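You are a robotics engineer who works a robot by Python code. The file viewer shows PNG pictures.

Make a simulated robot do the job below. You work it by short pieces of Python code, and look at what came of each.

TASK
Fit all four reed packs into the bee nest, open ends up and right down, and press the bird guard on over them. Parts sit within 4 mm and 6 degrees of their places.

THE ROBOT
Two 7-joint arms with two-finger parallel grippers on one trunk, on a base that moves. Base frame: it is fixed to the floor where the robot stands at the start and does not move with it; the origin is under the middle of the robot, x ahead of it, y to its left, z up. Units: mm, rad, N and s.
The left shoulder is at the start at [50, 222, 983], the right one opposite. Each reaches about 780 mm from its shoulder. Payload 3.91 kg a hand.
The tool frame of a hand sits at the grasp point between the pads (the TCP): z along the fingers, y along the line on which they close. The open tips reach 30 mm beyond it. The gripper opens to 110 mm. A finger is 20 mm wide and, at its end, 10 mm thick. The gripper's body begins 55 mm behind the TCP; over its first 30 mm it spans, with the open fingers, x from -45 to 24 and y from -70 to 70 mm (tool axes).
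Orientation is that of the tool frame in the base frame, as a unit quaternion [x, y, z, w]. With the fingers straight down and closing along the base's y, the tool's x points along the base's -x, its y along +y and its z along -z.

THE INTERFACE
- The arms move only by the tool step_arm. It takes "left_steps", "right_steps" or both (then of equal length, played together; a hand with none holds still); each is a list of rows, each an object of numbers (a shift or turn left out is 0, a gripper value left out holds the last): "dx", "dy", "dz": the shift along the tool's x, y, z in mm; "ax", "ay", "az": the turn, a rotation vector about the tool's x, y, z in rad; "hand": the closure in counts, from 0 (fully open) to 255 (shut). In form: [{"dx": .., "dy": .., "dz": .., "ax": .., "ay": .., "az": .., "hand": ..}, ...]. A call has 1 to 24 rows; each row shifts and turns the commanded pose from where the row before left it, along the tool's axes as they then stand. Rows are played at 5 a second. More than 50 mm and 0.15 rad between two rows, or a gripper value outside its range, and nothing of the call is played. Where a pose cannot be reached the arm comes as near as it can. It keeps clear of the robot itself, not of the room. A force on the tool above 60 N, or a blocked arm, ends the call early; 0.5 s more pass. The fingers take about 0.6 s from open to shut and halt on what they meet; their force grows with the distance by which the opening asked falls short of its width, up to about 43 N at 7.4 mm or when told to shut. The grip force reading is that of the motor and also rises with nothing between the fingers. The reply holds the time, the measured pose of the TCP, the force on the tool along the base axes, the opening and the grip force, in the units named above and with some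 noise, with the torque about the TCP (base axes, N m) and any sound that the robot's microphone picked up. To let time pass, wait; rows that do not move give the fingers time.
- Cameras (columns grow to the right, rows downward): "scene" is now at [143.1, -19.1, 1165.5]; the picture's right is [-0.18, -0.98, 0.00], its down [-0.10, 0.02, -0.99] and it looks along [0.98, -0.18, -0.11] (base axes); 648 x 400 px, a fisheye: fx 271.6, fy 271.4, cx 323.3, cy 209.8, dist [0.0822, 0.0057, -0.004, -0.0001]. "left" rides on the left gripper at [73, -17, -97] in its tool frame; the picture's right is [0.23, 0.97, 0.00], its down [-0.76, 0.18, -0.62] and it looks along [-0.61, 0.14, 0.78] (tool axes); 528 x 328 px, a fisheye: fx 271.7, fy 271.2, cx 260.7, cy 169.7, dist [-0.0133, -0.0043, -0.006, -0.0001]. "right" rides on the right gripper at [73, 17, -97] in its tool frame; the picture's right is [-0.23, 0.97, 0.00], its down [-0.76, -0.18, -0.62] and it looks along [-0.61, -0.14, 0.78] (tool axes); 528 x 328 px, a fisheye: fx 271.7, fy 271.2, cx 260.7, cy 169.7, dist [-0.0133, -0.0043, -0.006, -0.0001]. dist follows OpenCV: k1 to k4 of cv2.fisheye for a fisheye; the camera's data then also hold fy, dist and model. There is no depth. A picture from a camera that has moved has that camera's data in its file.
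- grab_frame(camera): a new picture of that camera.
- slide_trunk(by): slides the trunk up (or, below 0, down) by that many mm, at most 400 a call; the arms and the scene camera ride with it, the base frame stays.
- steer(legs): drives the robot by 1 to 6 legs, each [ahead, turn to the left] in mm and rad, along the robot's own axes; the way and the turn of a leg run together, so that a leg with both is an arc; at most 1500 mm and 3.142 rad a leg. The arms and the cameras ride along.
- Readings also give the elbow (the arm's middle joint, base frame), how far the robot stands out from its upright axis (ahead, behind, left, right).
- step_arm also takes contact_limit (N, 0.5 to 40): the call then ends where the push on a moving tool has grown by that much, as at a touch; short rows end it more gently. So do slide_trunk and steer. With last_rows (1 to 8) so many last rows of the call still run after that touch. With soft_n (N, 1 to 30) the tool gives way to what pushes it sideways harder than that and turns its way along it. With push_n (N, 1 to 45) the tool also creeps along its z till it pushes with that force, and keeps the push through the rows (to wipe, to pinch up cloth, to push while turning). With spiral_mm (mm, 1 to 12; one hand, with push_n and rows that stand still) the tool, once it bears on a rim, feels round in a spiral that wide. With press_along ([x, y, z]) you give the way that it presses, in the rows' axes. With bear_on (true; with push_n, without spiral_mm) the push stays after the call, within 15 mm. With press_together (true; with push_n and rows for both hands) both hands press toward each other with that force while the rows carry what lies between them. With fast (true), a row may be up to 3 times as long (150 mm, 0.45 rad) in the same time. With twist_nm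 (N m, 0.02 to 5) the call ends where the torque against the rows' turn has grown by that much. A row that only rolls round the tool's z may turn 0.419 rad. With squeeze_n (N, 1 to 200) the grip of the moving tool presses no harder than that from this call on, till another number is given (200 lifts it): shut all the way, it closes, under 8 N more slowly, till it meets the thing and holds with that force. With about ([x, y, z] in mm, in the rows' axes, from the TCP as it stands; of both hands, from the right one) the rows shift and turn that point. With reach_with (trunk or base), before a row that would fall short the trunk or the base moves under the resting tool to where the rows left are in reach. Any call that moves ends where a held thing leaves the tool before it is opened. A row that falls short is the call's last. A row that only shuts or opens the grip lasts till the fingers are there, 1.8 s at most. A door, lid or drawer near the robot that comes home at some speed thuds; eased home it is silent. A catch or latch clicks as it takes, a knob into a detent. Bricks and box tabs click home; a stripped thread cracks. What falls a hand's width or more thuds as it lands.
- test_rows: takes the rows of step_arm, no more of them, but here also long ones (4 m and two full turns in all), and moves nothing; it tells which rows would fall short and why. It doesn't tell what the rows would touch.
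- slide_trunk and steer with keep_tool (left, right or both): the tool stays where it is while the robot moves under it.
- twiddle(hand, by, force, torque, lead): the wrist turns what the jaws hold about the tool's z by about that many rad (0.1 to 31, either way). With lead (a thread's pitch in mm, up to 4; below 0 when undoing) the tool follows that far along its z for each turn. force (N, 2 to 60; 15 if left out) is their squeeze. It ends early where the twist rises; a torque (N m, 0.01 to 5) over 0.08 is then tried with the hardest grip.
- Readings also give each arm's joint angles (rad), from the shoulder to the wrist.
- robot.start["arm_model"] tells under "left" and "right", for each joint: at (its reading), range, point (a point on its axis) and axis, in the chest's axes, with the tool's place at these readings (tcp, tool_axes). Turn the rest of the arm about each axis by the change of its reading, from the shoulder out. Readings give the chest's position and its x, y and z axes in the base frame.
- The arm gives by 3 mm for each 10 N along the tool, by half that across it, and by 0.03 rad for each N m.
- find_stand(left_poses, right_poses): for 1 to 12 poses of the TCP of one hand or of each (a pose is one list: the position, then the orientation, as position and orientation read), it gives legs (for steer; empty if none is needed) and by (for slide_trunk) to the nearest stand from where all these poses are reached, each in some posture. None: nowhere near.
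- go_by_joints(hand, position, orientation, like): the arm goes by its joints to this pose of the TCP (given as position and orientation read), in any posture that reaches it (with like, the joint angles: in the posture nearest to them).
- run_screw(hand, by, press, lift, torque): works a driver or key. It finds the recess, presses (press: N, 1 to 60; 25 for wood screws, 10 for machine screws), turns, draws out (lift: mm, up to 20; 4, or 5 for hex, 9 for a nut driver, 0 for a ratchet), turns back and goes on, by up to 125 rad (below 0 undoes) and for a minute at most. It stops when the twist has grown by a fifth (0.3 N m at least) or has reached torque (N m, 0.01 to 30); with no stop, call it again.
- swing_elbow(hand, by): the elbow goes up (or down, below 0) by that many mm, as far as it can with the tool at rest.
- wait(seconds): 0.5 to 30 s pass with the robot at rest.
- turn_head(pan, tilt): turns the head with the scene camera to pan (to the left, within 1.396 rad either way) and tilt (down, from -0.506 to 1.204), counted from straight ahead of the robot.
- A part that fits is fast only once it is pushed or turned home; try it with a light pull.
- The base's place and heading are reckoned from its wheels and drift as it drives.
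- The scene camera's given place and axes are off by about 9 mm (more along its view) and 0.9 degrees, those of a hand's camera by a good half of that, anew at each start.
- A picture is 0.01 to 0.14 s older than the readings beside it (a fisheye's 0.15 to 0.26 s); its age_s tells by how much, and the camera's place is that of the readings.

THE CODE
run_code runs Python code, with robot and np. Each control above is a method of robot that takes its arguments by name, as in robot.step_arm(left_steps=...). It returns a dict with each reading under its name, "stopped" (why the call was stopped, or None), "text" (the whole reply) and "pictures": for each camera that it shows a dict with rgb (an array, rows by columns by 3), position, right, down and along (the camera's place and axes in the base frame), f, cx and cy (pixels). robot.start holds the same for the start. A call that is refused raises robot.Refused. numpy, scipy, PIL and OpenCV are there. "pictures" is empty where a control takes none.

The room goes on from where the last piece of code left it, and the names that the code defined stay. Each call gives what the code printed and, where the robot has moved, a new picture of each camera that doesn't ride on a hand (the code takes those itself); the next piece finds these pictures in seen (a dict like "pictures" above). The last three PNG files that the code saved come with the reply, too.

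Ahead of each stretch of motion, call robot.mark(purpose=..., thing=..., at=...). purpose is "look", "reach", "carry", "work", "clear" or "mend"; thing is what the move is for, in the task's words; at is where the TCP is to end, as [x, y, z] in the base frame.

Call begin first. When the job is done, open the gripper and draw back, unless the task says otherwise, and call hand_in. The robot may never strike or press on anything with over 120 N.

Request:
begin()

```text
The code runs in /workdir/runs/start0.
t: 0.0
left_position: [368.8, 164.7, 1149.6]
left_orientation: [0.0, 1.0, -0.001, 0.0]
left_contact_force: [0.2, -1.2, 0.1]
left_ft_torque: [-0.02, -0.02, 0.02]
left_opening: 109.9
left_grasp_force: 0.0
left_joint angles: [2.567, 0.524, -1.822, 1.349, -0.77, 2.011, -2.243]
left_elbow: [198.4, 352.4, 1202.4]
right_position: [390.3, -101.2, 1160.4]
right_orientation: [0.001, 1.0, 0.0, 0.001]
right_contact_force: [0.3, -0.6, -0.1]
right_ft_torque: [-0.01, 0.04, 0.04]
right_opening: 109.8
right_grasp_force: 0.1
right_joint angles: [2.515, 0.304, -1.796, 1.129, -0.763, 2.011, -2.232]
right_elbow: [221.6, -294.3, 1215.2]
trunk travel left (down, up): [-225.0, 257.0]
robot x, y, heading: [0.2, -1.4, -0.002]
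stands out: [439.0, 293.0, 424.0, 362.0]
chest position: [-1.2, -0.6, 982.9]
chest axes: [[1.0, 0.0, 0.0], [0.0, 1.0, 0.0], [0.0, 0.0, 1.0]]
head pan, tilt: [-0.183, 0.106]
at 0 s; pictures: scene
```

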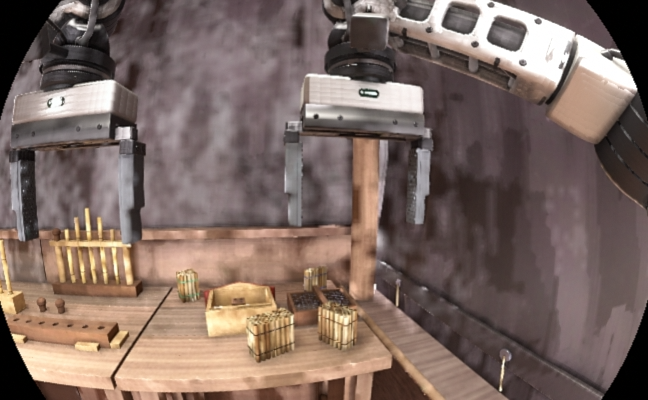

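```python
import cv2, numpy as np
from PIL import Image
print(robot.start.keys())
def save(p,name,scale=2,crop=None):
    im=p['rgb']
    if crop: im=im[crop[1]:crop[3],crop[0]:crop[2]]
    im=cv2.resize(np.ascontiguousarray(im),None,fx=scale,fy=scale,interpolation=cv2.INTER_CUBIC)
    Image.fromarray(im).save(name)
P={}
for c in ['scene','left','right']:
    r=robot.grab_frame(camera=c)
    p=r['pictures'][c]; P[c]=p
    print(c,{k:v for k,v in p.items() if k!='rgb'})
save(P['scene'],'s.png',4,(150,230,420,400))
save(P['left'],'l.png',2);save(P['right'],'r.png',2)
print(robot.start['arm_model'])
```

```text
dict_keys(['stopped', 'text', 't', 'left_position', 'left_orientation', 'left_contact_force', 'left_ft_torque', 'left_opening', 'left_grasp_force', 'left_joint angles', 'left_elbow', 'right_position', 'right_orientation', 'right_contact_force', 'right_ft_torque', 'right_opening', 'right_grasp_force', 'right_joint angles', 'right_elbow', 'trunk travel left (down, up)', 'robot x, y, heading', 'stands out', 'chest position', 'chest axes', 'head pan, tilt', 'pictures', 'arm_model'])
scene {'position': array([ 143.1,  -19.1, 1165.5]), 'right': array([-0.1827, -0.9832,  0.    ]), 'down': array([-0.1047,  0.0195, -0.9943]), 'along': array([ 0.9776, -0.1817, -0.1065]), 'f': 271.6, 'cx': 323.3, 'cy': 209.8, 'fy': 271.4, 'dist': array([ 0.0822,  0.0057, -0.004 , -0.0001]), 'model': 'fisheye', 'age_s': 0.179}
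left {'position': array([ 297.2,  147.1, 1247.7]), 'right': array([-0.2279,  0.9737, -0.0018]), 'down': array([0.7611, 0.1793, 0.6233]), 'along': array([ 0.6072,  0.1406, -0.7819]), 'f': 271.7, 'cx': 260.7, 'cy': 169.7, 'fy': 271.2, 'dist': array([-0.0133, -0.0043, -0.006 , -0.0001]), 'model': 'fisheye', 'age_s': 0.242}
right {'position': array([ 317.6,  -85.1, 1258.4]), 'right': array([0.2265, 0.974 , 0.0019]), 'down': array([ 0.7612, -0.1783,  0.6237]), 'along': array([ 0.6078, -0.1398, -0.7817]), 'f': 271.7, 'cx': 260.7, 'cy': 169.7, 'fy': 271.2, 'dist': array([-0.0133, -0.0043, -0.006 , -0.0001]), 'model': 'fisheye', 'age_s': 0.212}
{'left': {'at': [2.56738, 0.52412, -1.82177, 1.34862, -0.77056, 2.00992, -2.24222], 'range': [[-1.15192, 2.96706], [-0.40143, 2.56563], [-2.56563, 2.56563], [0.03491, 2.51327], [-2.86234, 2.86234], [-2.00713, 2.00713], [-3.00197, 3.00197]], 'point': [[50.0, 157.8, 0.0], [50.0, 222.2, 0.0], [92.0, 266.9, 64.9], [199.4, 354.4, 221.8], [258.5, 302.6, 274.0], [368.9, 164.0, 357.3], [368.9, 164.0, 302.3]], 'axis': [[0.0, -1.0, 0.0], [-0.8396, 0.0, 0.5432], [-0.4703, -0.5004, -0.7269], [0.7458, 0.2151, -0.6305], [-0.5639, 0.7078, -0.4256], [0.7822, 0.623, -0.0003], [0.0, 0.0005, 1.0]], 'slides': [False, False, False, False, False, False, False], 'tcp': [368.9, 163.9, 167.3], 'tool_axes': [[-1.0, -0.0011, 0.0], [-0.0011, 1.0, -0.0005], [0.0, -0.0005, -1.0]]}, 'right': {'at': [2.51572, 0.30351, -1.79594, 1.12888, -0.76323, 2.00992, -2.23263], 'range': [[-1.15192, 2.96706], [-0.40143, 2.56563], [-2.56563, 2.56563], [0.03491, 2.51327], [-2.86234, 2.86234], [-2.00713, 2.00713], [-3.00197, 3.00197]], 'point': [[50.0, -157.8, 0.0], [50.0, -222.2, 0.0], [99.9, -248.9, 69.0], [223.4, -292.6, 232.3], [281.8, -240.2, 284.6], [390.9, -100.6, 368.0], [391.0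, -100.5, 313.0]], 'axis': [[0.0, -1.0, 0.0], [0.8104, 0.0, -0.5858], [0.5591, -0.2988, 0.7734], [-0.7509, 0.2131, 0.6251], [0.557, 0.713, 0.4259], [-0.788, 0.6157, -0.0004], [0.0008, 0.0003, -1.0]], 'slides': [False, False, False, False, False, False, False], 'tcp': [391.1, -100.5, 178.0], 'tool_axes': [[-1.0, 0.0014, -0.0008], [0.0014, 1.0, 0.0003], [0.0008, 0.0003, -1.0]]}}
at 0 s; pictures: s.png, l.png, r.png
```

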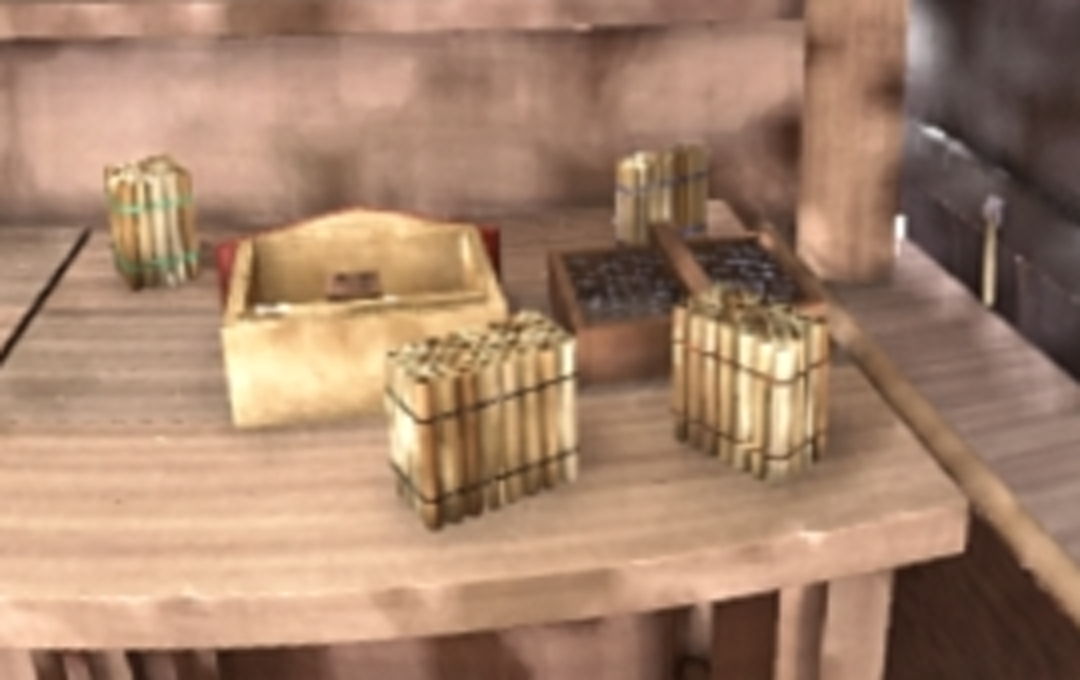

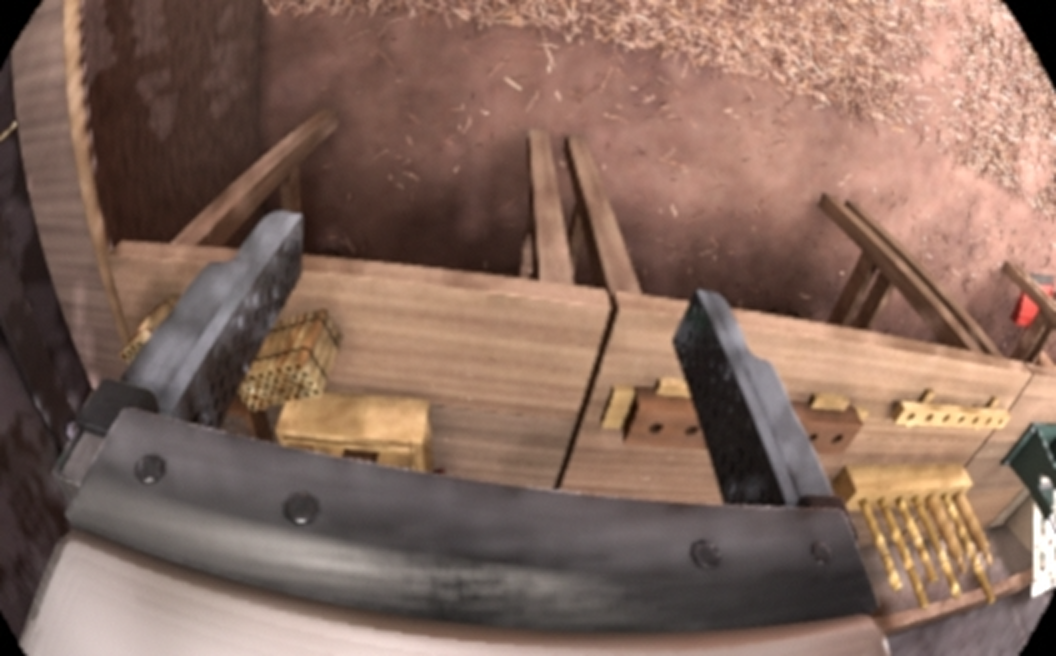

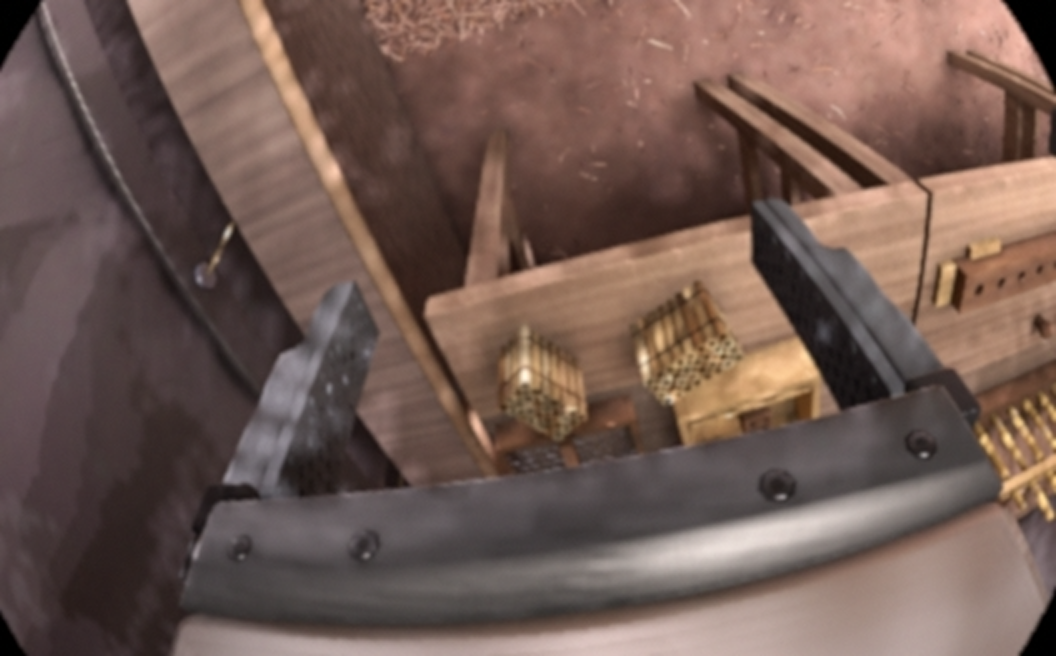

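```python
from scipy.spatial.transform import Rotation as Rot
from scipy.optimize import least_squares
def camR(p):
    R=np.array([p['right'],p['down'],p['along']],float).T
    U,_,Vt=np.linalg.svd(R); return U@Vt
def ray(p,u,v):
    x=(u-p['cx'])/p['f']; y=(v-p['cy'])/p['fy']; td=np.hypot(x,y); k=p['dist']; t=td
    for i in range(20):
        t2=t*t; f=t*(1+k[0]*t2+k[1]*t2**2+k[2]*t2**3+k[3]*t2**4)-td
        t-=f/(1+3*k[0]*t2+5*k[1]*t2**2+7*k[2]*t2**3+9*k[3]*t2**4)
    s=np.sin(t)/td if td>1e-9 else 1
    return camR(p)@np.array([x*s,y*s,np.cos(t)])
def proj(p,X):
    X=np.asarray(X,float); q=(X-p['position'])@camR(p)
    r=np.hypot(q[...,0],q[...,1]); t=np.arctan2(r,q[...,2]); k=p['dist']; t2=t*t
    td=t*(1+k[0]*t2+k[1]*t2**2+k[2]*t2**3+k[3]*t2**4); s=td/np.maximum(r,1e-9)
    return np.stack([p['cx']+p['f']*q[...,0]*s,p['cy']+p['fy']*q[...,1]*s],-1)
def onz(p,u,v,z):
    d=ray(p,u,v); o=np.array(p['position']); return o+d*(z-o[2])/d[2]
def tri(obs):
    A=np.zeros((3,3));b=np.zeros(3)
    for p,u,v in obs:
        d=ray(p,u,v);M=np.eye(3)-np.outer(d,d);A+=M;b+=M@p['position']
    X=np.linalg.solve(A,b)
    return X,[np.round(proj(p,X)-[u,v],1) for p,u,v in obs]
def S(x,y): return (P['scene'],150+(x+.5)/4-.5,230+(y+.5)/4-.5)
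def H(c,x,y): return (P[c],(x+.5)/2-.5,(y+.5)/2-.5)
np.set_printoptions(precision=1,suppress=True,linewidth=150)
print('table corner',tri([S(968,505),H('right',427,300),H('left',118,243)]))
print('pack1 near bottom',tri([S(432,530),H('right',700,284),H('left',325,310)]))
print('nest front left bottom',tri([S(235,427),H('right',797,339),H('left',430,402)]))
print('nest front left top',tri([S(222,325),H('right',818,375),H('left',430,445)]))
print('pack2 near bottom',tri([S(780,480),H('right',524,326)]))
print('table split',tri([(P['scene'],115,377),H('right',920,182),H('left',610,290)]))
save(P['scene'],'s.png',2)
save(P['right'],'r.png',5,(220,120,440,250))
save(P['left'],'l.png',5,(40,120,260,250))
```

```text
table corner (array([ 610. , -255.4,  793. ]), [array([-0.8, -0.6]), array([-0.3,  2.3]), array([ 0.6, -2.6])])
pack1 near bottom (array([639.7,  25.1, 803.9]), [array([ 1.3, -4.6]), array([-1.7, -0.2]), array([ 3.8, -3.3])])
nest front left bottom (array([746.6, 149.1, 802.2]), [array([ 1.8, -3. ]), array([-0.4,  0.6]), array([ 2.9, -3.2])])
nest front left top (array([752.1, 153.2, 864.4]), [array([ 0.7, -1.1]), array([0.3, 1.5]), array([ 1.2, -2.7])])
pack2 near bottom (array([ 665.3, -164.1,  786.9]), [array([-0.6, -0.1]), array([-0.7, -0.1])])
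table split (array([553.2, 294.4, 813.9]), [array([2.5, 0.7]), array([1.7, 0.4]), array([ 0.7, -0.6])])
at 0 s; pictures: s.png, r.png, l.png
```

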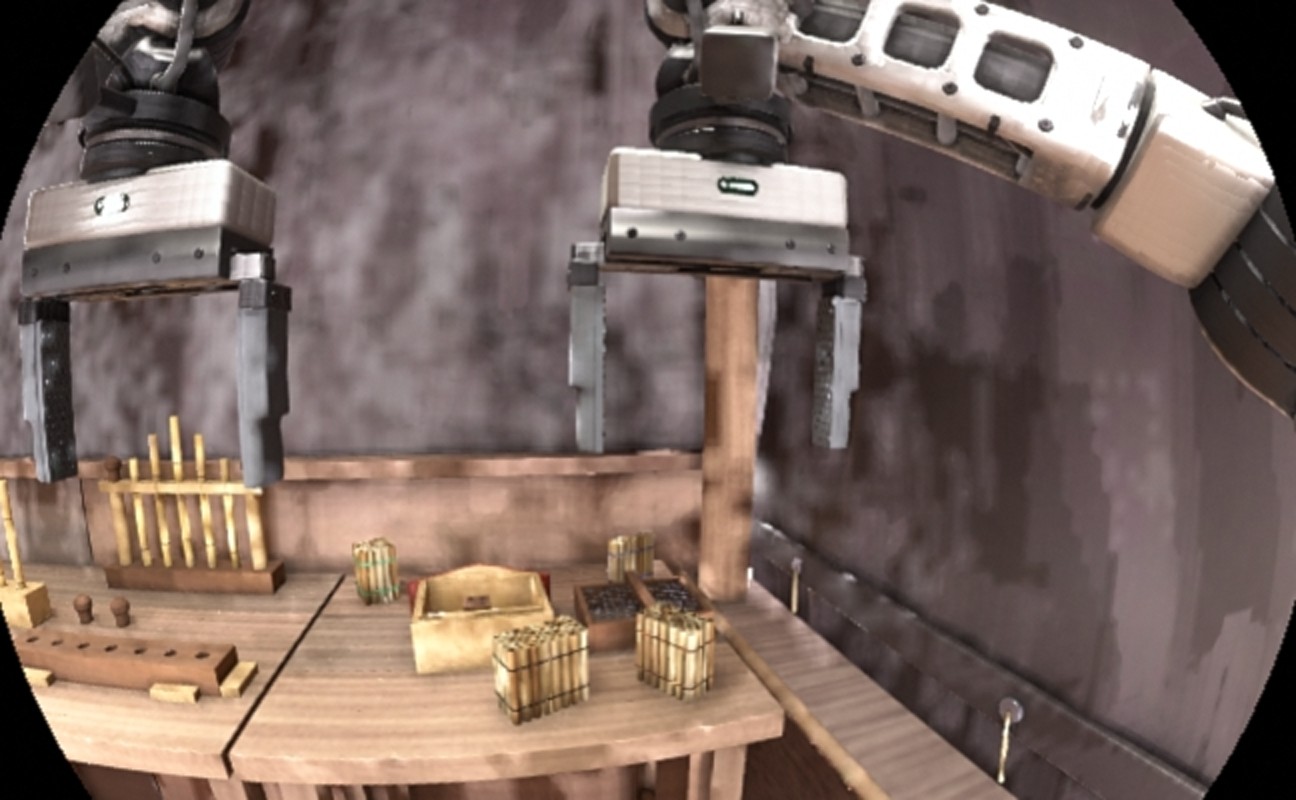

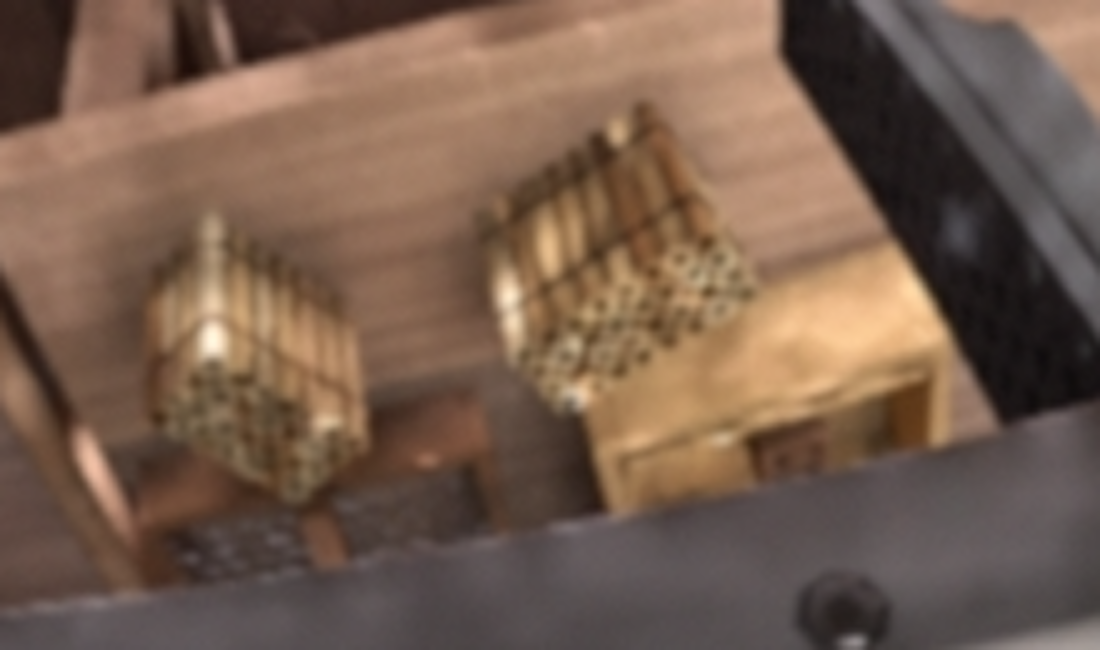

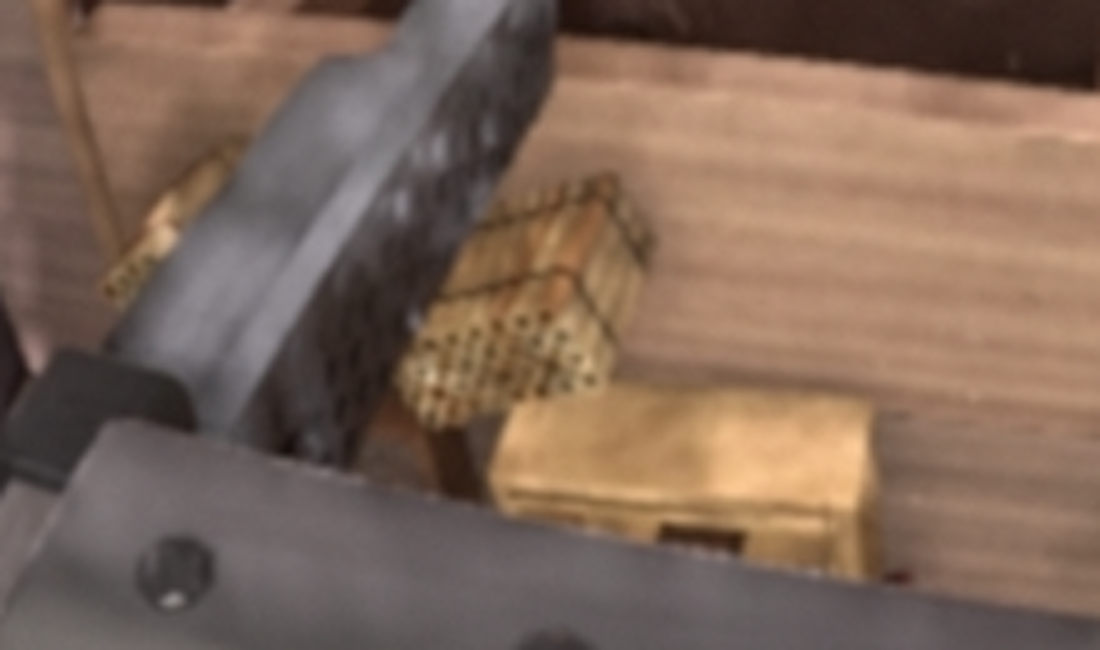

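```python
def Z(o,z): return onz(o[0],o[1],o[2],z)
for n,o,z in [('green bottom',S(140,288),800),('green bottom r',S(198,280),800),('blue top',S(650,152),880),('blue topl',S(618,158),880),('blue topr',S(708,146),880),
  ('nest fl b',S(235,427),800),('nest fl t',S(222,325),865),('nest fr t',S(508,305),865),('nest bl t',S(238,240),865),('nest br t',S(477,226),865),
  ('p1 near',S(432,530),800),('p1 r',S(578,478),800),('p1 l',S(395,490),800),('p2 near',S(780,480),800),('p2 l',S(675,438),800),('p2 r',S(828,455),800),
  ('guard fl b',S(580,382),800),('guard fl t',S(578,330),835),('guard bl t',S(548,255),835),('guard br t',S(770,235),835),('guard fr t',S(830,305),835),
  ('post',S(840,285),800),('table back',S(90,228),800),('table back r',S(720,203),800),('edge l',(P['scene'],115,377),800),('edge r',S(968,505),800)]:
    print(n,Z(o,z))
```

```text
green bottom [939.3 271.5 800. ]
green bottom r [954.4 228.2 800. ]
blue top [ 999.6 -140.6  880. ]
blue topl [ 988.4 -112.6  880. ]
blue topr [1006.8 -191.   880. ]
nest fl b [736.3 151.8 800. ]
nest fl t [744.9 153.2 865. ]
nest fr t [760.7 -18.3 865. ]
nest bl t [878.3 172.2 865. ]
nest br t [892.9   1.5 865. ]
p1 near [629.4  27.9 800. ]
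p1 r [668.2 -51.2 800. ]
p1 l [666.9  49.4 800. ]
p2 near [ 646.6 -160.4  800. ]
p2 l [ 700.1 -110.9  800. ]
p2 r [ 664.5 -193.4  800. ]
guard fl b [774.6 -61.5 800. ]
guard fl t [780.1 -61.8 835. ]
guard bl t [903.2 -49.6 835. ]
guard br t [ 912.7 -221.6  835. ]
guard fr t [ 785.  -230.5  835. ]
post [ 884.6 -270.8  800. ]
table back [1066.2  357.6  800. ]
table back r [1078.2 -216.7  800. ]
edge l [570.6 313.1 800. ]
edge r [ 598.8 -251.7  800. ]
at 0 s; pictures: none, as the robot has not moved
```

```python
P0=dict(P)
robot.mark(purpose='look',thing='bee nest and bench',at=[390,-101,1160])
r=robot.turn_head(pan=0.0,tilt=0.75)
print(r['text'])
p=robot.grab_frame(camera='scene')['pictures']['scene']; P1=p
print({k:v for k,v in p.items() if k!='rgb'})
save(p,'s.png',2)
```

```text
t: 1.4
left_position: [368.8, 164.7, 1149.6]
left_orientation: [0.0, 1.0, -0.001, 0.0]
left_contact_force: [0.9, 0.4, -0.2]
left_ft_torque: [0.01, 0.01, -0.01]
left_opening: 109.9
left_grasp_force: 0.1
left_joint angles: [2.567, 0.524, -1.822, 1.349, -0.77, 2.011, -2.243]
left_elbow: [198.4, 352.4, 1202.4]
right_position: [390.3, -101.2, 1160.4]
right_orientation: [0.001, 1.0, 0.0, 0.001]
right_contact_force: [0.6, -0.4, 0.1]
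right_ft_torque: [-0.02, 0.01, 0.0]
right_opening: 109.8
right_grasp_force: 0.0
right_joint angles: [2.515, 0.304, -1.796, 1.129, -0.763, 2.011, -2.232]
right_elbow: [221.6, -294.3, 1215.2]
trunk travel left (down, up): [-225.0, 257.0]
robot x, y, heading: [0.2, -1.4, -0.002]
stands out: [439.0, 293.0, 424.0, 362.0]
chest position: [-1.2, -0.6, 982.9]
chest axes: [[1.0, 0.0, 0.0], [0.0, 1.0, 0.0], [0.0, 0.0, 1.0]]
head pan, tilt: [-0.002, 0.749]
{'position': array([ 132.3,   -0.1, 1099.9]), 'right': array([-0., -1.,  0.]), 'down': array([-0.7,  0. , -0.7]), 'along': array([ 0.7, -0. , -0.7]), 'f': 271.6, 'cx': 323.3, 'cy': 209.8, 'fy': 271.4, 'dist': array([ 0.1,  0. , -0. , -0. ]), 'model': 'fisheye', 'age_s': 0.177}
at 1 s; pictures: scene, s.png
```

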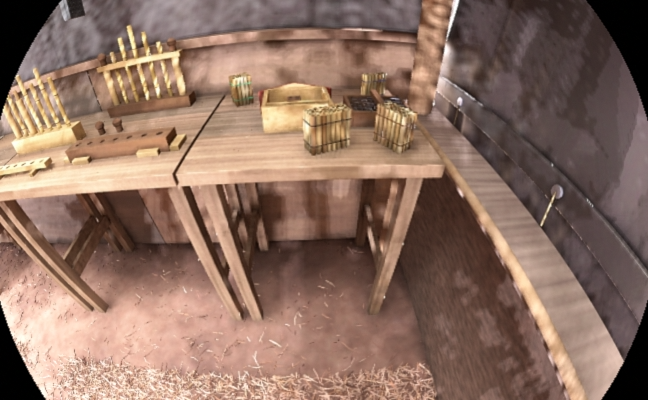

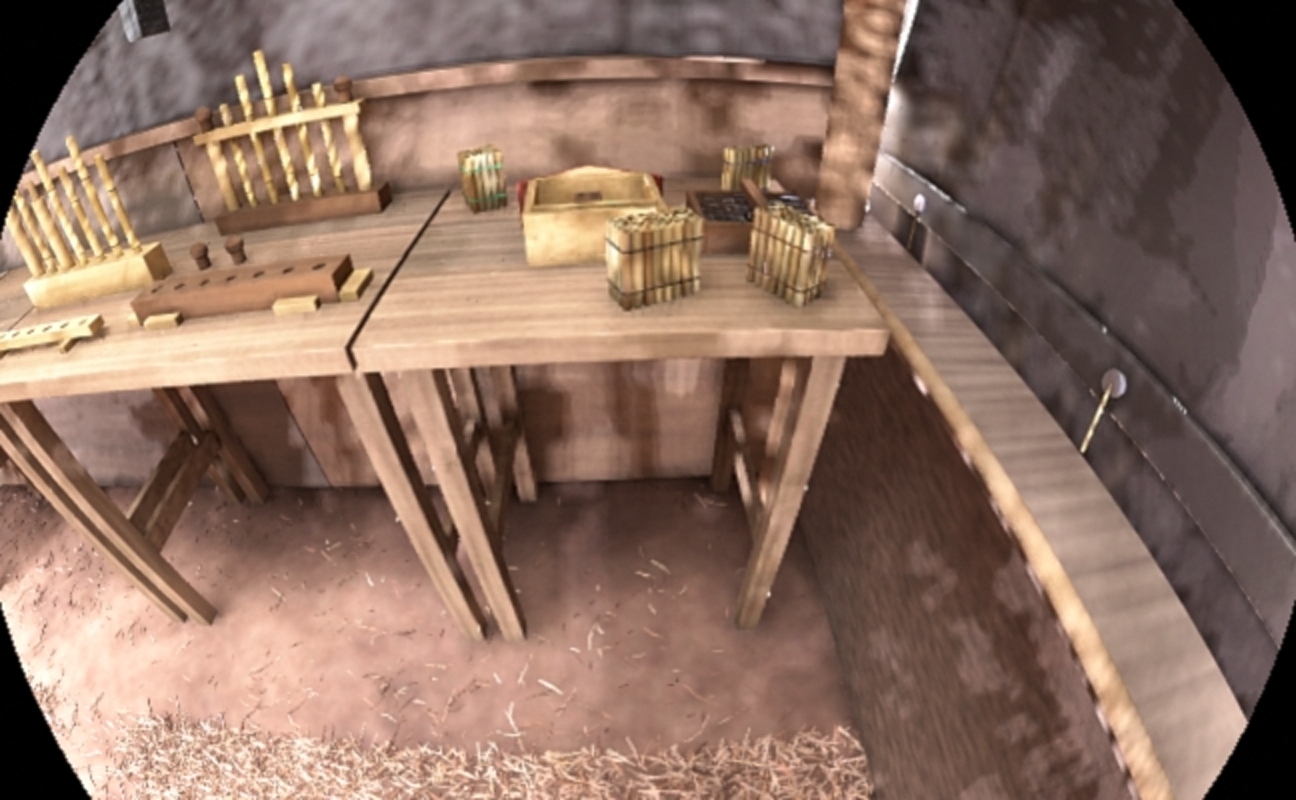

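```python
def T(x,y): return (P1,(x+.5)/2-.5,(y+.5)/2-.5)
for n,o,z in [('leg r',T(745,628),0),('leg l',T(515,640),0),('leg l2',T(478,640),0),('leg ll',T(205,622),0),('wall foot',T(870,790),0),('wall foot2',T(805,550),0),
 ('ledge',T(1160,795),800),('ledge',T(1020,520),800),('ledge',T(890,320),800),('table corner',T(888,330),800),('table l',T(352,345),800),('wall',T(1245,720),800)]:
    print(n,Z(o,z))
print(tri([T(888,330),S(968,505),H('right',427,300)]))
q=[0,1,0,0]
for x in (700,850,900,1000):
  print(x,robot.find_stand(right_poses=[[x,-150,870]+q])['text'])
print(robot.find_stand(right_poses=[[1000,-150,870]+q,[820,70,870]+q,[660,0,870]+q],left_poses=[[960,250,870]+q])['text'])
```

```text
leg r [ 650.6 -213.9    0. ]
leg l [619.4 284.    0. ]
leg l2 [614.6 366.3   0. ]
leg ll [ 579.1 1099.1    0. ]
wall foot [ 286.6 -422.     0. ]
wall foot2 [ 850.4 -385.6    0. ]
ledge [ 132.1 -300.2  800. ]
ledge [ 343.3 -283.1  800. ]
ledge [ 615.3 -266.1  800. ]
table corner [ 595.1 -256.2  800. ]
table l [571.5 309.3 800. ]
wall [ 155.5 -405.5  800. ]
(array([ 599.8, -253.7,  798.4]), [array([-2. , -0.7]), array([0.6, 0.1]), array([-1.5, -0.3])])
700 legs: [[225.0, 0.0]]
by: 0.0
850 legs: [[375.0, 0.0]]
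by: 0.0
900 legs: [[375.0, 0.0], [0.0, 0.262]]
by: 0.0
1000 legs: [[375.0, 0.0], [0.0, 0.524]]
by: 100.0
legs: None
by: None
at 1 s; pictures: scene
```

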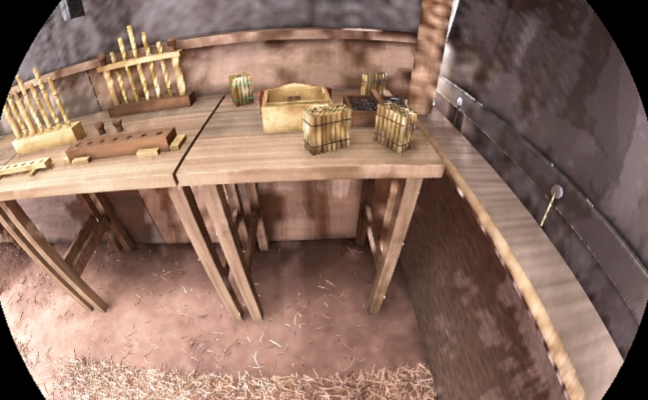

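```python
np.set_printoptions(precision=2,suppress=True,linewidth=150)
print('knob',tri([(P0['scene'],505,356),T(1113,382),H('right',205,272)]))
for pos in ([900,222,870],[960,250,870],[1050,250,870],[1100,100,870]):
    print(pos,robot.find_stand(left_poses=[pos+q])['text'].replace('\n',' '))
for pos in ([400,2000,870],[-1200,222,870],[-900,-222,870]):
    print(pos,robot.find_stand(left_poses=[pos+q])['text'].replace('\n',' '))
AM=robot.start['arm_model']
def fk(hand,qj,full=False):
    m=AM[hand]; R=np.eye(3); t=np.zeros(3); pts=[]
    for i in range(7):
        a=np.array(m['axis'][i]); a=a/np.linalg.norm(a); p=np.array(m['point'][i])
        pts.append(R@p+t)
        Ri=Rot.from_rotvec(a*(qj[i]-m['at'][i])).as_matrix()
        t=t+R@(p-Ri@p); R=R@Ri
    pos=R@np.array(m['tcp'])+t; Rt=R@np.array(m['tool_axes']).T
    return (pos,Rt,pts) if full else (pos,Rt)
for h in AM:
    pt=np.array(AM[h]['point']); print(h,np.linalg.norm(pt[3]-pt[1]),np.linalg.norm(pt[5]-pt[3]))
    m=AM[h]
    for e in (0.035,0.2,0.4,0.6):
        qq=list(m['at']); qq[3]=e; pts=fk(h,qq,True)[2]; print(e,np.linalg.norm(pts[5]-pts[1]))
```

```text
knob (array([ 490.11, -471.62,  818.4 ]), [array([ 1.8, -2. ]), array([-3.1,  0.6]), array([-0.7, -0.9])])
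[900, 222, 870] legs: [[375.0, 0.0], [0.0, -0.262]] by: 0.0
[960, 250, 870] legs: [[375.0, 0.0], [0.0, -0.524]] by: 0.0
[1050, 250, 870] legs: [[375.0, 0.0], [0.0, -1.047]] by: 100.0
[1100, 100, 870] legs: [[375.0, 0.0], [0.0, -1.047]] by: 100.0
[400, 2000, 870] legs: None by: None
[-1200, 222, 870] legs: [[-825.0, 0.0]] by: 0.0
[-900, -222, 870] legs: [[0.0, 0.244], [-618.5, 0.0], [0.0, -0.244]] by: 100.0
left 298.31600694565486 288.69128840337385
0.035 586.2563781427265
0.2 586.7086053230164
0.4 581.9093004426762
0.6 571.2973731467433
right 298.3069057195961 288.67757100266726
0.035 586.2346750676729
0.2 586.6851108505626
0.4 581.883851359202
0.6 571.2702253667909
at 1 s; pictures: scene
```

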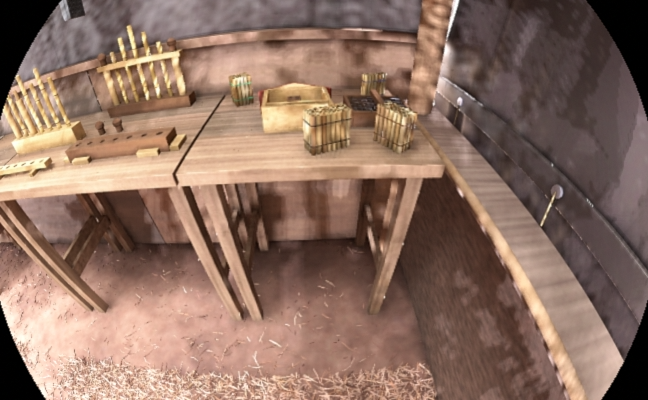

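```python
robot.mark(purpose='reach',thing='reed packs and bee nest',at=[765,-101,1160])
r=robot.steer(legs=[[375,0.0]])
print(r['text'])
def grab(c): return robot.grab_frame(camera=c)['pictures'][c]
P2={c:grab(c) for c in ['scene','left','right']}
save(P2['scene'],'s.png',2);save(P2['left'],'l.png',2);save(P2['right'],'r.png',2)
```

```text
t: 3.9
left_position: [742.8, 167.2, 1149.7]
left_orientation: [-0.004, 1.0, 0.0, 0.0]
left_contact_force: [0.1, 0.5, -0.4]
left_ft_torque: [0.01, -0.02, -0.01]
left_opening: 109.9
left_grasp_force: 0.0
left_joint angles: [2.567, 0.524, -1.822, 1.349, -0.77, 2.011, -2.243]
left_elbow: [572.9, 358.8, 1204.2]
right_position: [767.8, -95.4, 1160.7]
right_orientation: [-0.003, 1.0, 0.0, 0.0]
right_contact_force: [0.1, 0.8, -0.8]
right_ft_torque: [-0.01, -0.03, 0.03]
right_opening: 109.8
right_grasp_force: 0.2
right_joint angles: [2.515, 0.304, -1.796, 1.129, -0.763, 2.011, -2.232]
right_elbow: [603.2, -289.6, 1214.9]
trunk travel left (down, up): [-225.0, 257.0]
robot x, y, heading: [373.9, -1.8, 0.01]
stands out: [438.0, 293.0, 424.0, 362.0]
chest position: [376.3, 0.8, 983.0]
chest axes: [[1.0, 0.008, 0.0004], [-0.008, 1.0, 0.0], [-0.0004, 0.0, 1.0]]
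head pan, tilt: [-0.002, 0.749]
at 4 s; pictures: scene, s.png, l.png, r.png
```

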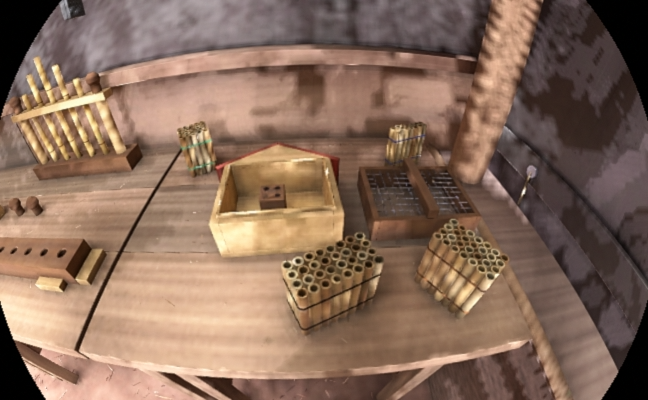

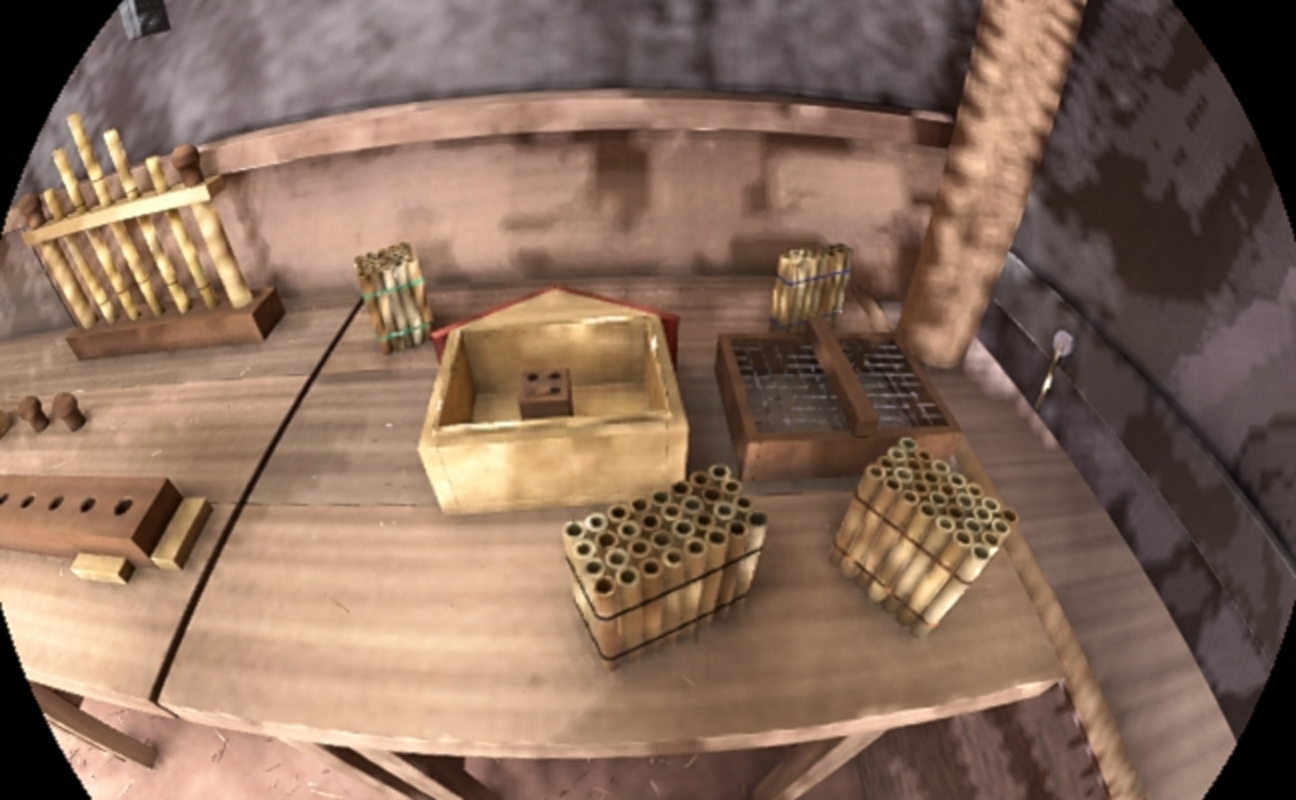

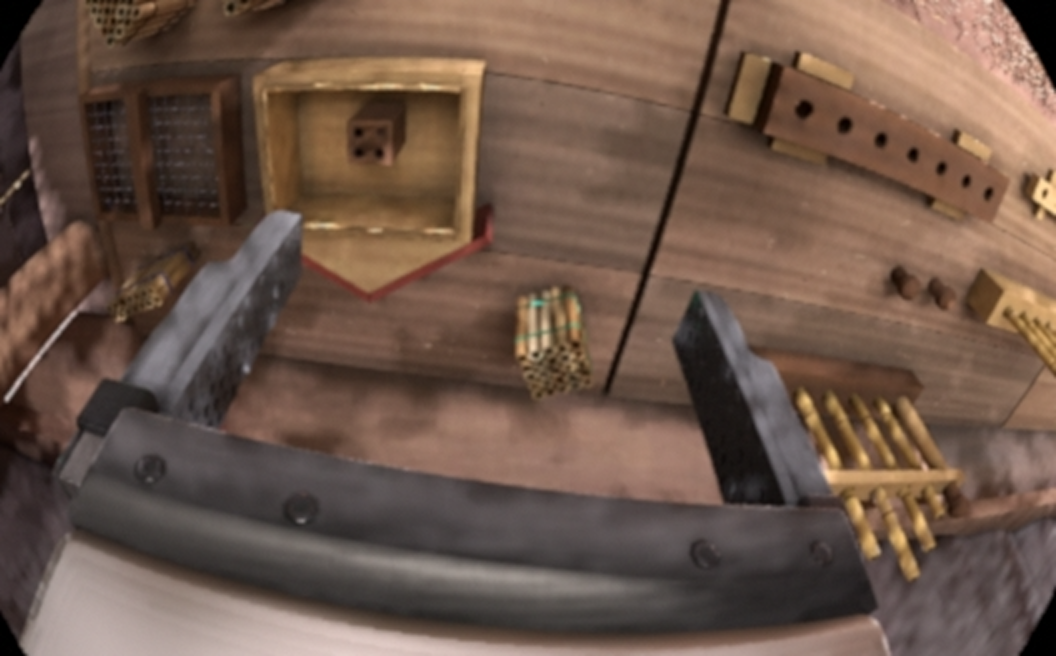

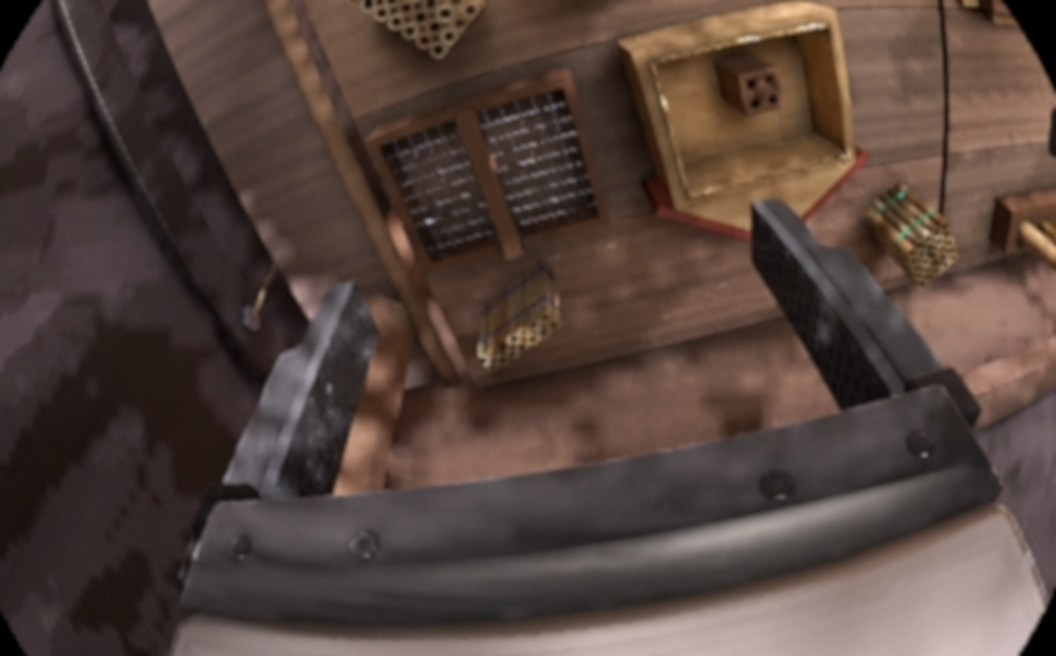

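```python
def avg(c,n=8):
    ps=[grab(c) for i in range(n)]
    p=dict(ps[-1]); p['rgb']=np.clip(np.mean([x['rgb'].astype(float) for x in ps],0)+.5,0,255).astype(np.uint8)
    for k in ('position','right','down','along'): p[k]=np.mean([x[k] for x in ps],0)
    return p
P2={c:avg(c) for c in ['scene','left','right']}
from PIL import ImageDraw
def zoom(p,name,crop,scale,pts=None,lines=None,grid=10,gain=1.0):
    im=p['rgb'][crop[1]:crop[3],crop[0]:crop[2]]
    im=cv2.resize(np.ascontiguousarray(im),None,fx=scale,fy=scale,interpolation=cv2.INTER_CUBIC)
    if gain!=1: im=(255*(im/255.)**(1/gain)).astype(np.uint8)
    I=Image.fromarray(im); d=ImageDraw.Draw(I)
    f=lambda u,v:((u-crop[0]+.5)*scale-.5,(v-crop[1]+.5)*scale-.5)
    if grid:
        for u in range((crop[0]//grid+1)*grid,crop[2],grid):
            x=f(u,0)[0]; d.line([x,0,x,6],fill=(0,255,255)); d.text((x-8,7),str(u),fill=(0,255,255))
        for v in range((crop[1]//grid+1)*grid,crop[3],grid):
            y=f(0,v)[1]; d.line([0,y,6,y],fill=(0,255,255)); d.text((8,y-5),str(v),fill=(0,255,255))
    if pts is not None:
        for X in pts:
            x,y=f(*proj(p,X)); d.ellipse([x-2,y-2,x+2,y+2],fill=(0,255,0))
    if lines is not None:
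        for L in lines:
            L=np.asarray(L,float)
            for a,b in zip(L[:-1],L[1:]):
                uv=proj(p,a+np.linspace(0,1,10)[:,None]*(b-a)); d.line([f(*w) for w in uv],fill=(0,255,255))
    I.save(name)
zoom(P2['scene'],'s.png',(200,135,350,265),7)
zoom(P2['left'],'l.png',(115,20,255,155),7)
zoom(P2['right'],'r.png',(300,0,440,125),7)
```

```text
at 4 s; pictures: s.png, l.png, r.png
```

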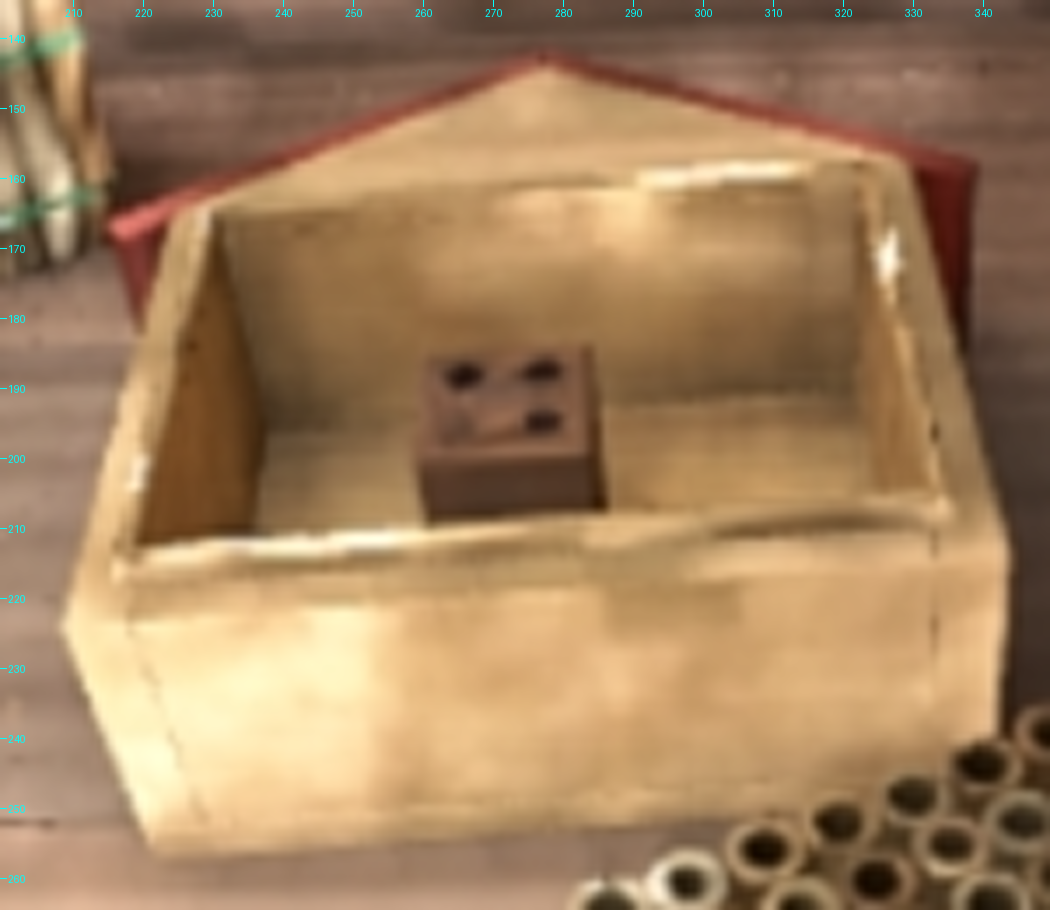

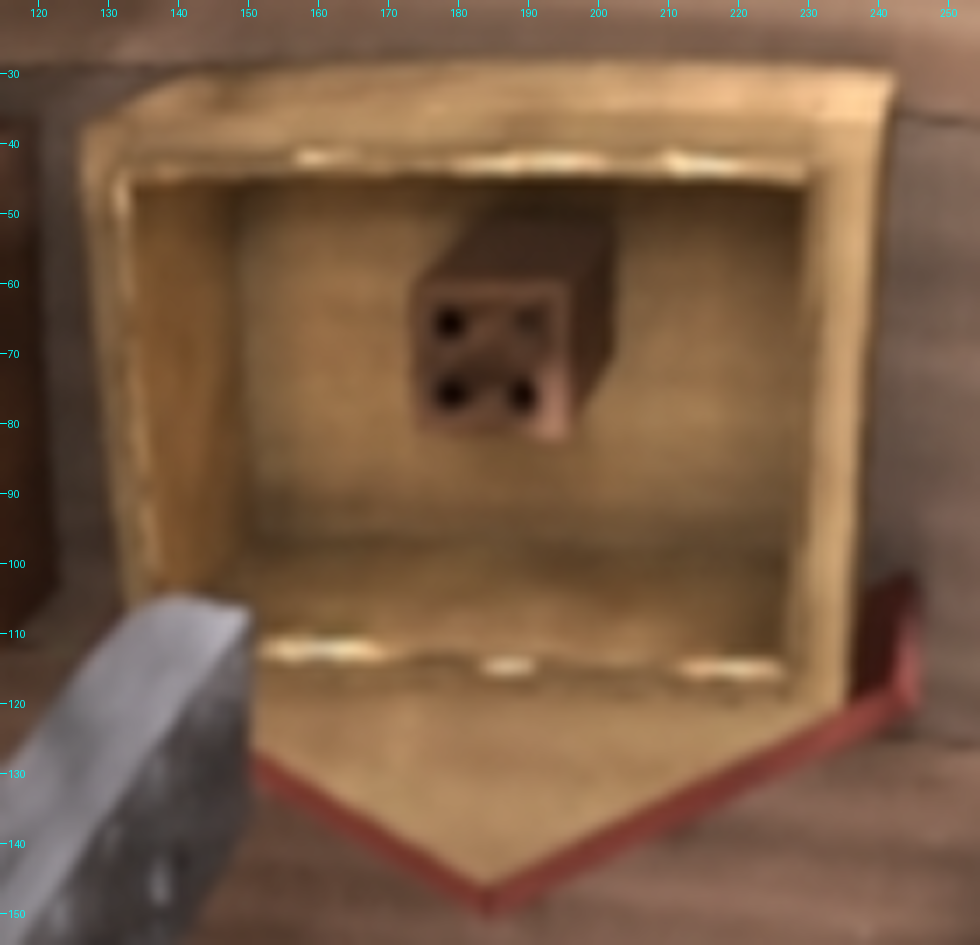

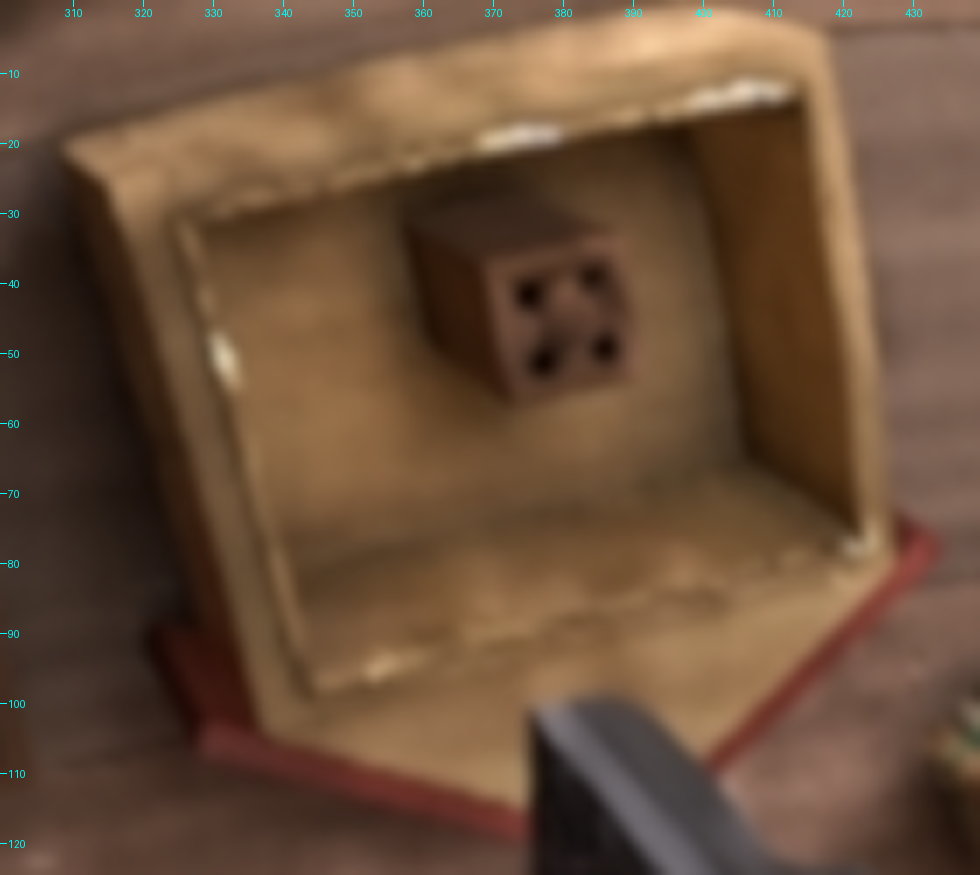

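```python
zoom(P2['scene'],'s.png',(270,220,400,345),8)
zoom(P2['scene'],'l.png',(400,205,520,325),8)
zoom(P2['scene'],'r.png',(345,110,495,250),7,gain=1.3)
```

```text
at 4 s; pictures: s.png, l.png, r.png
```

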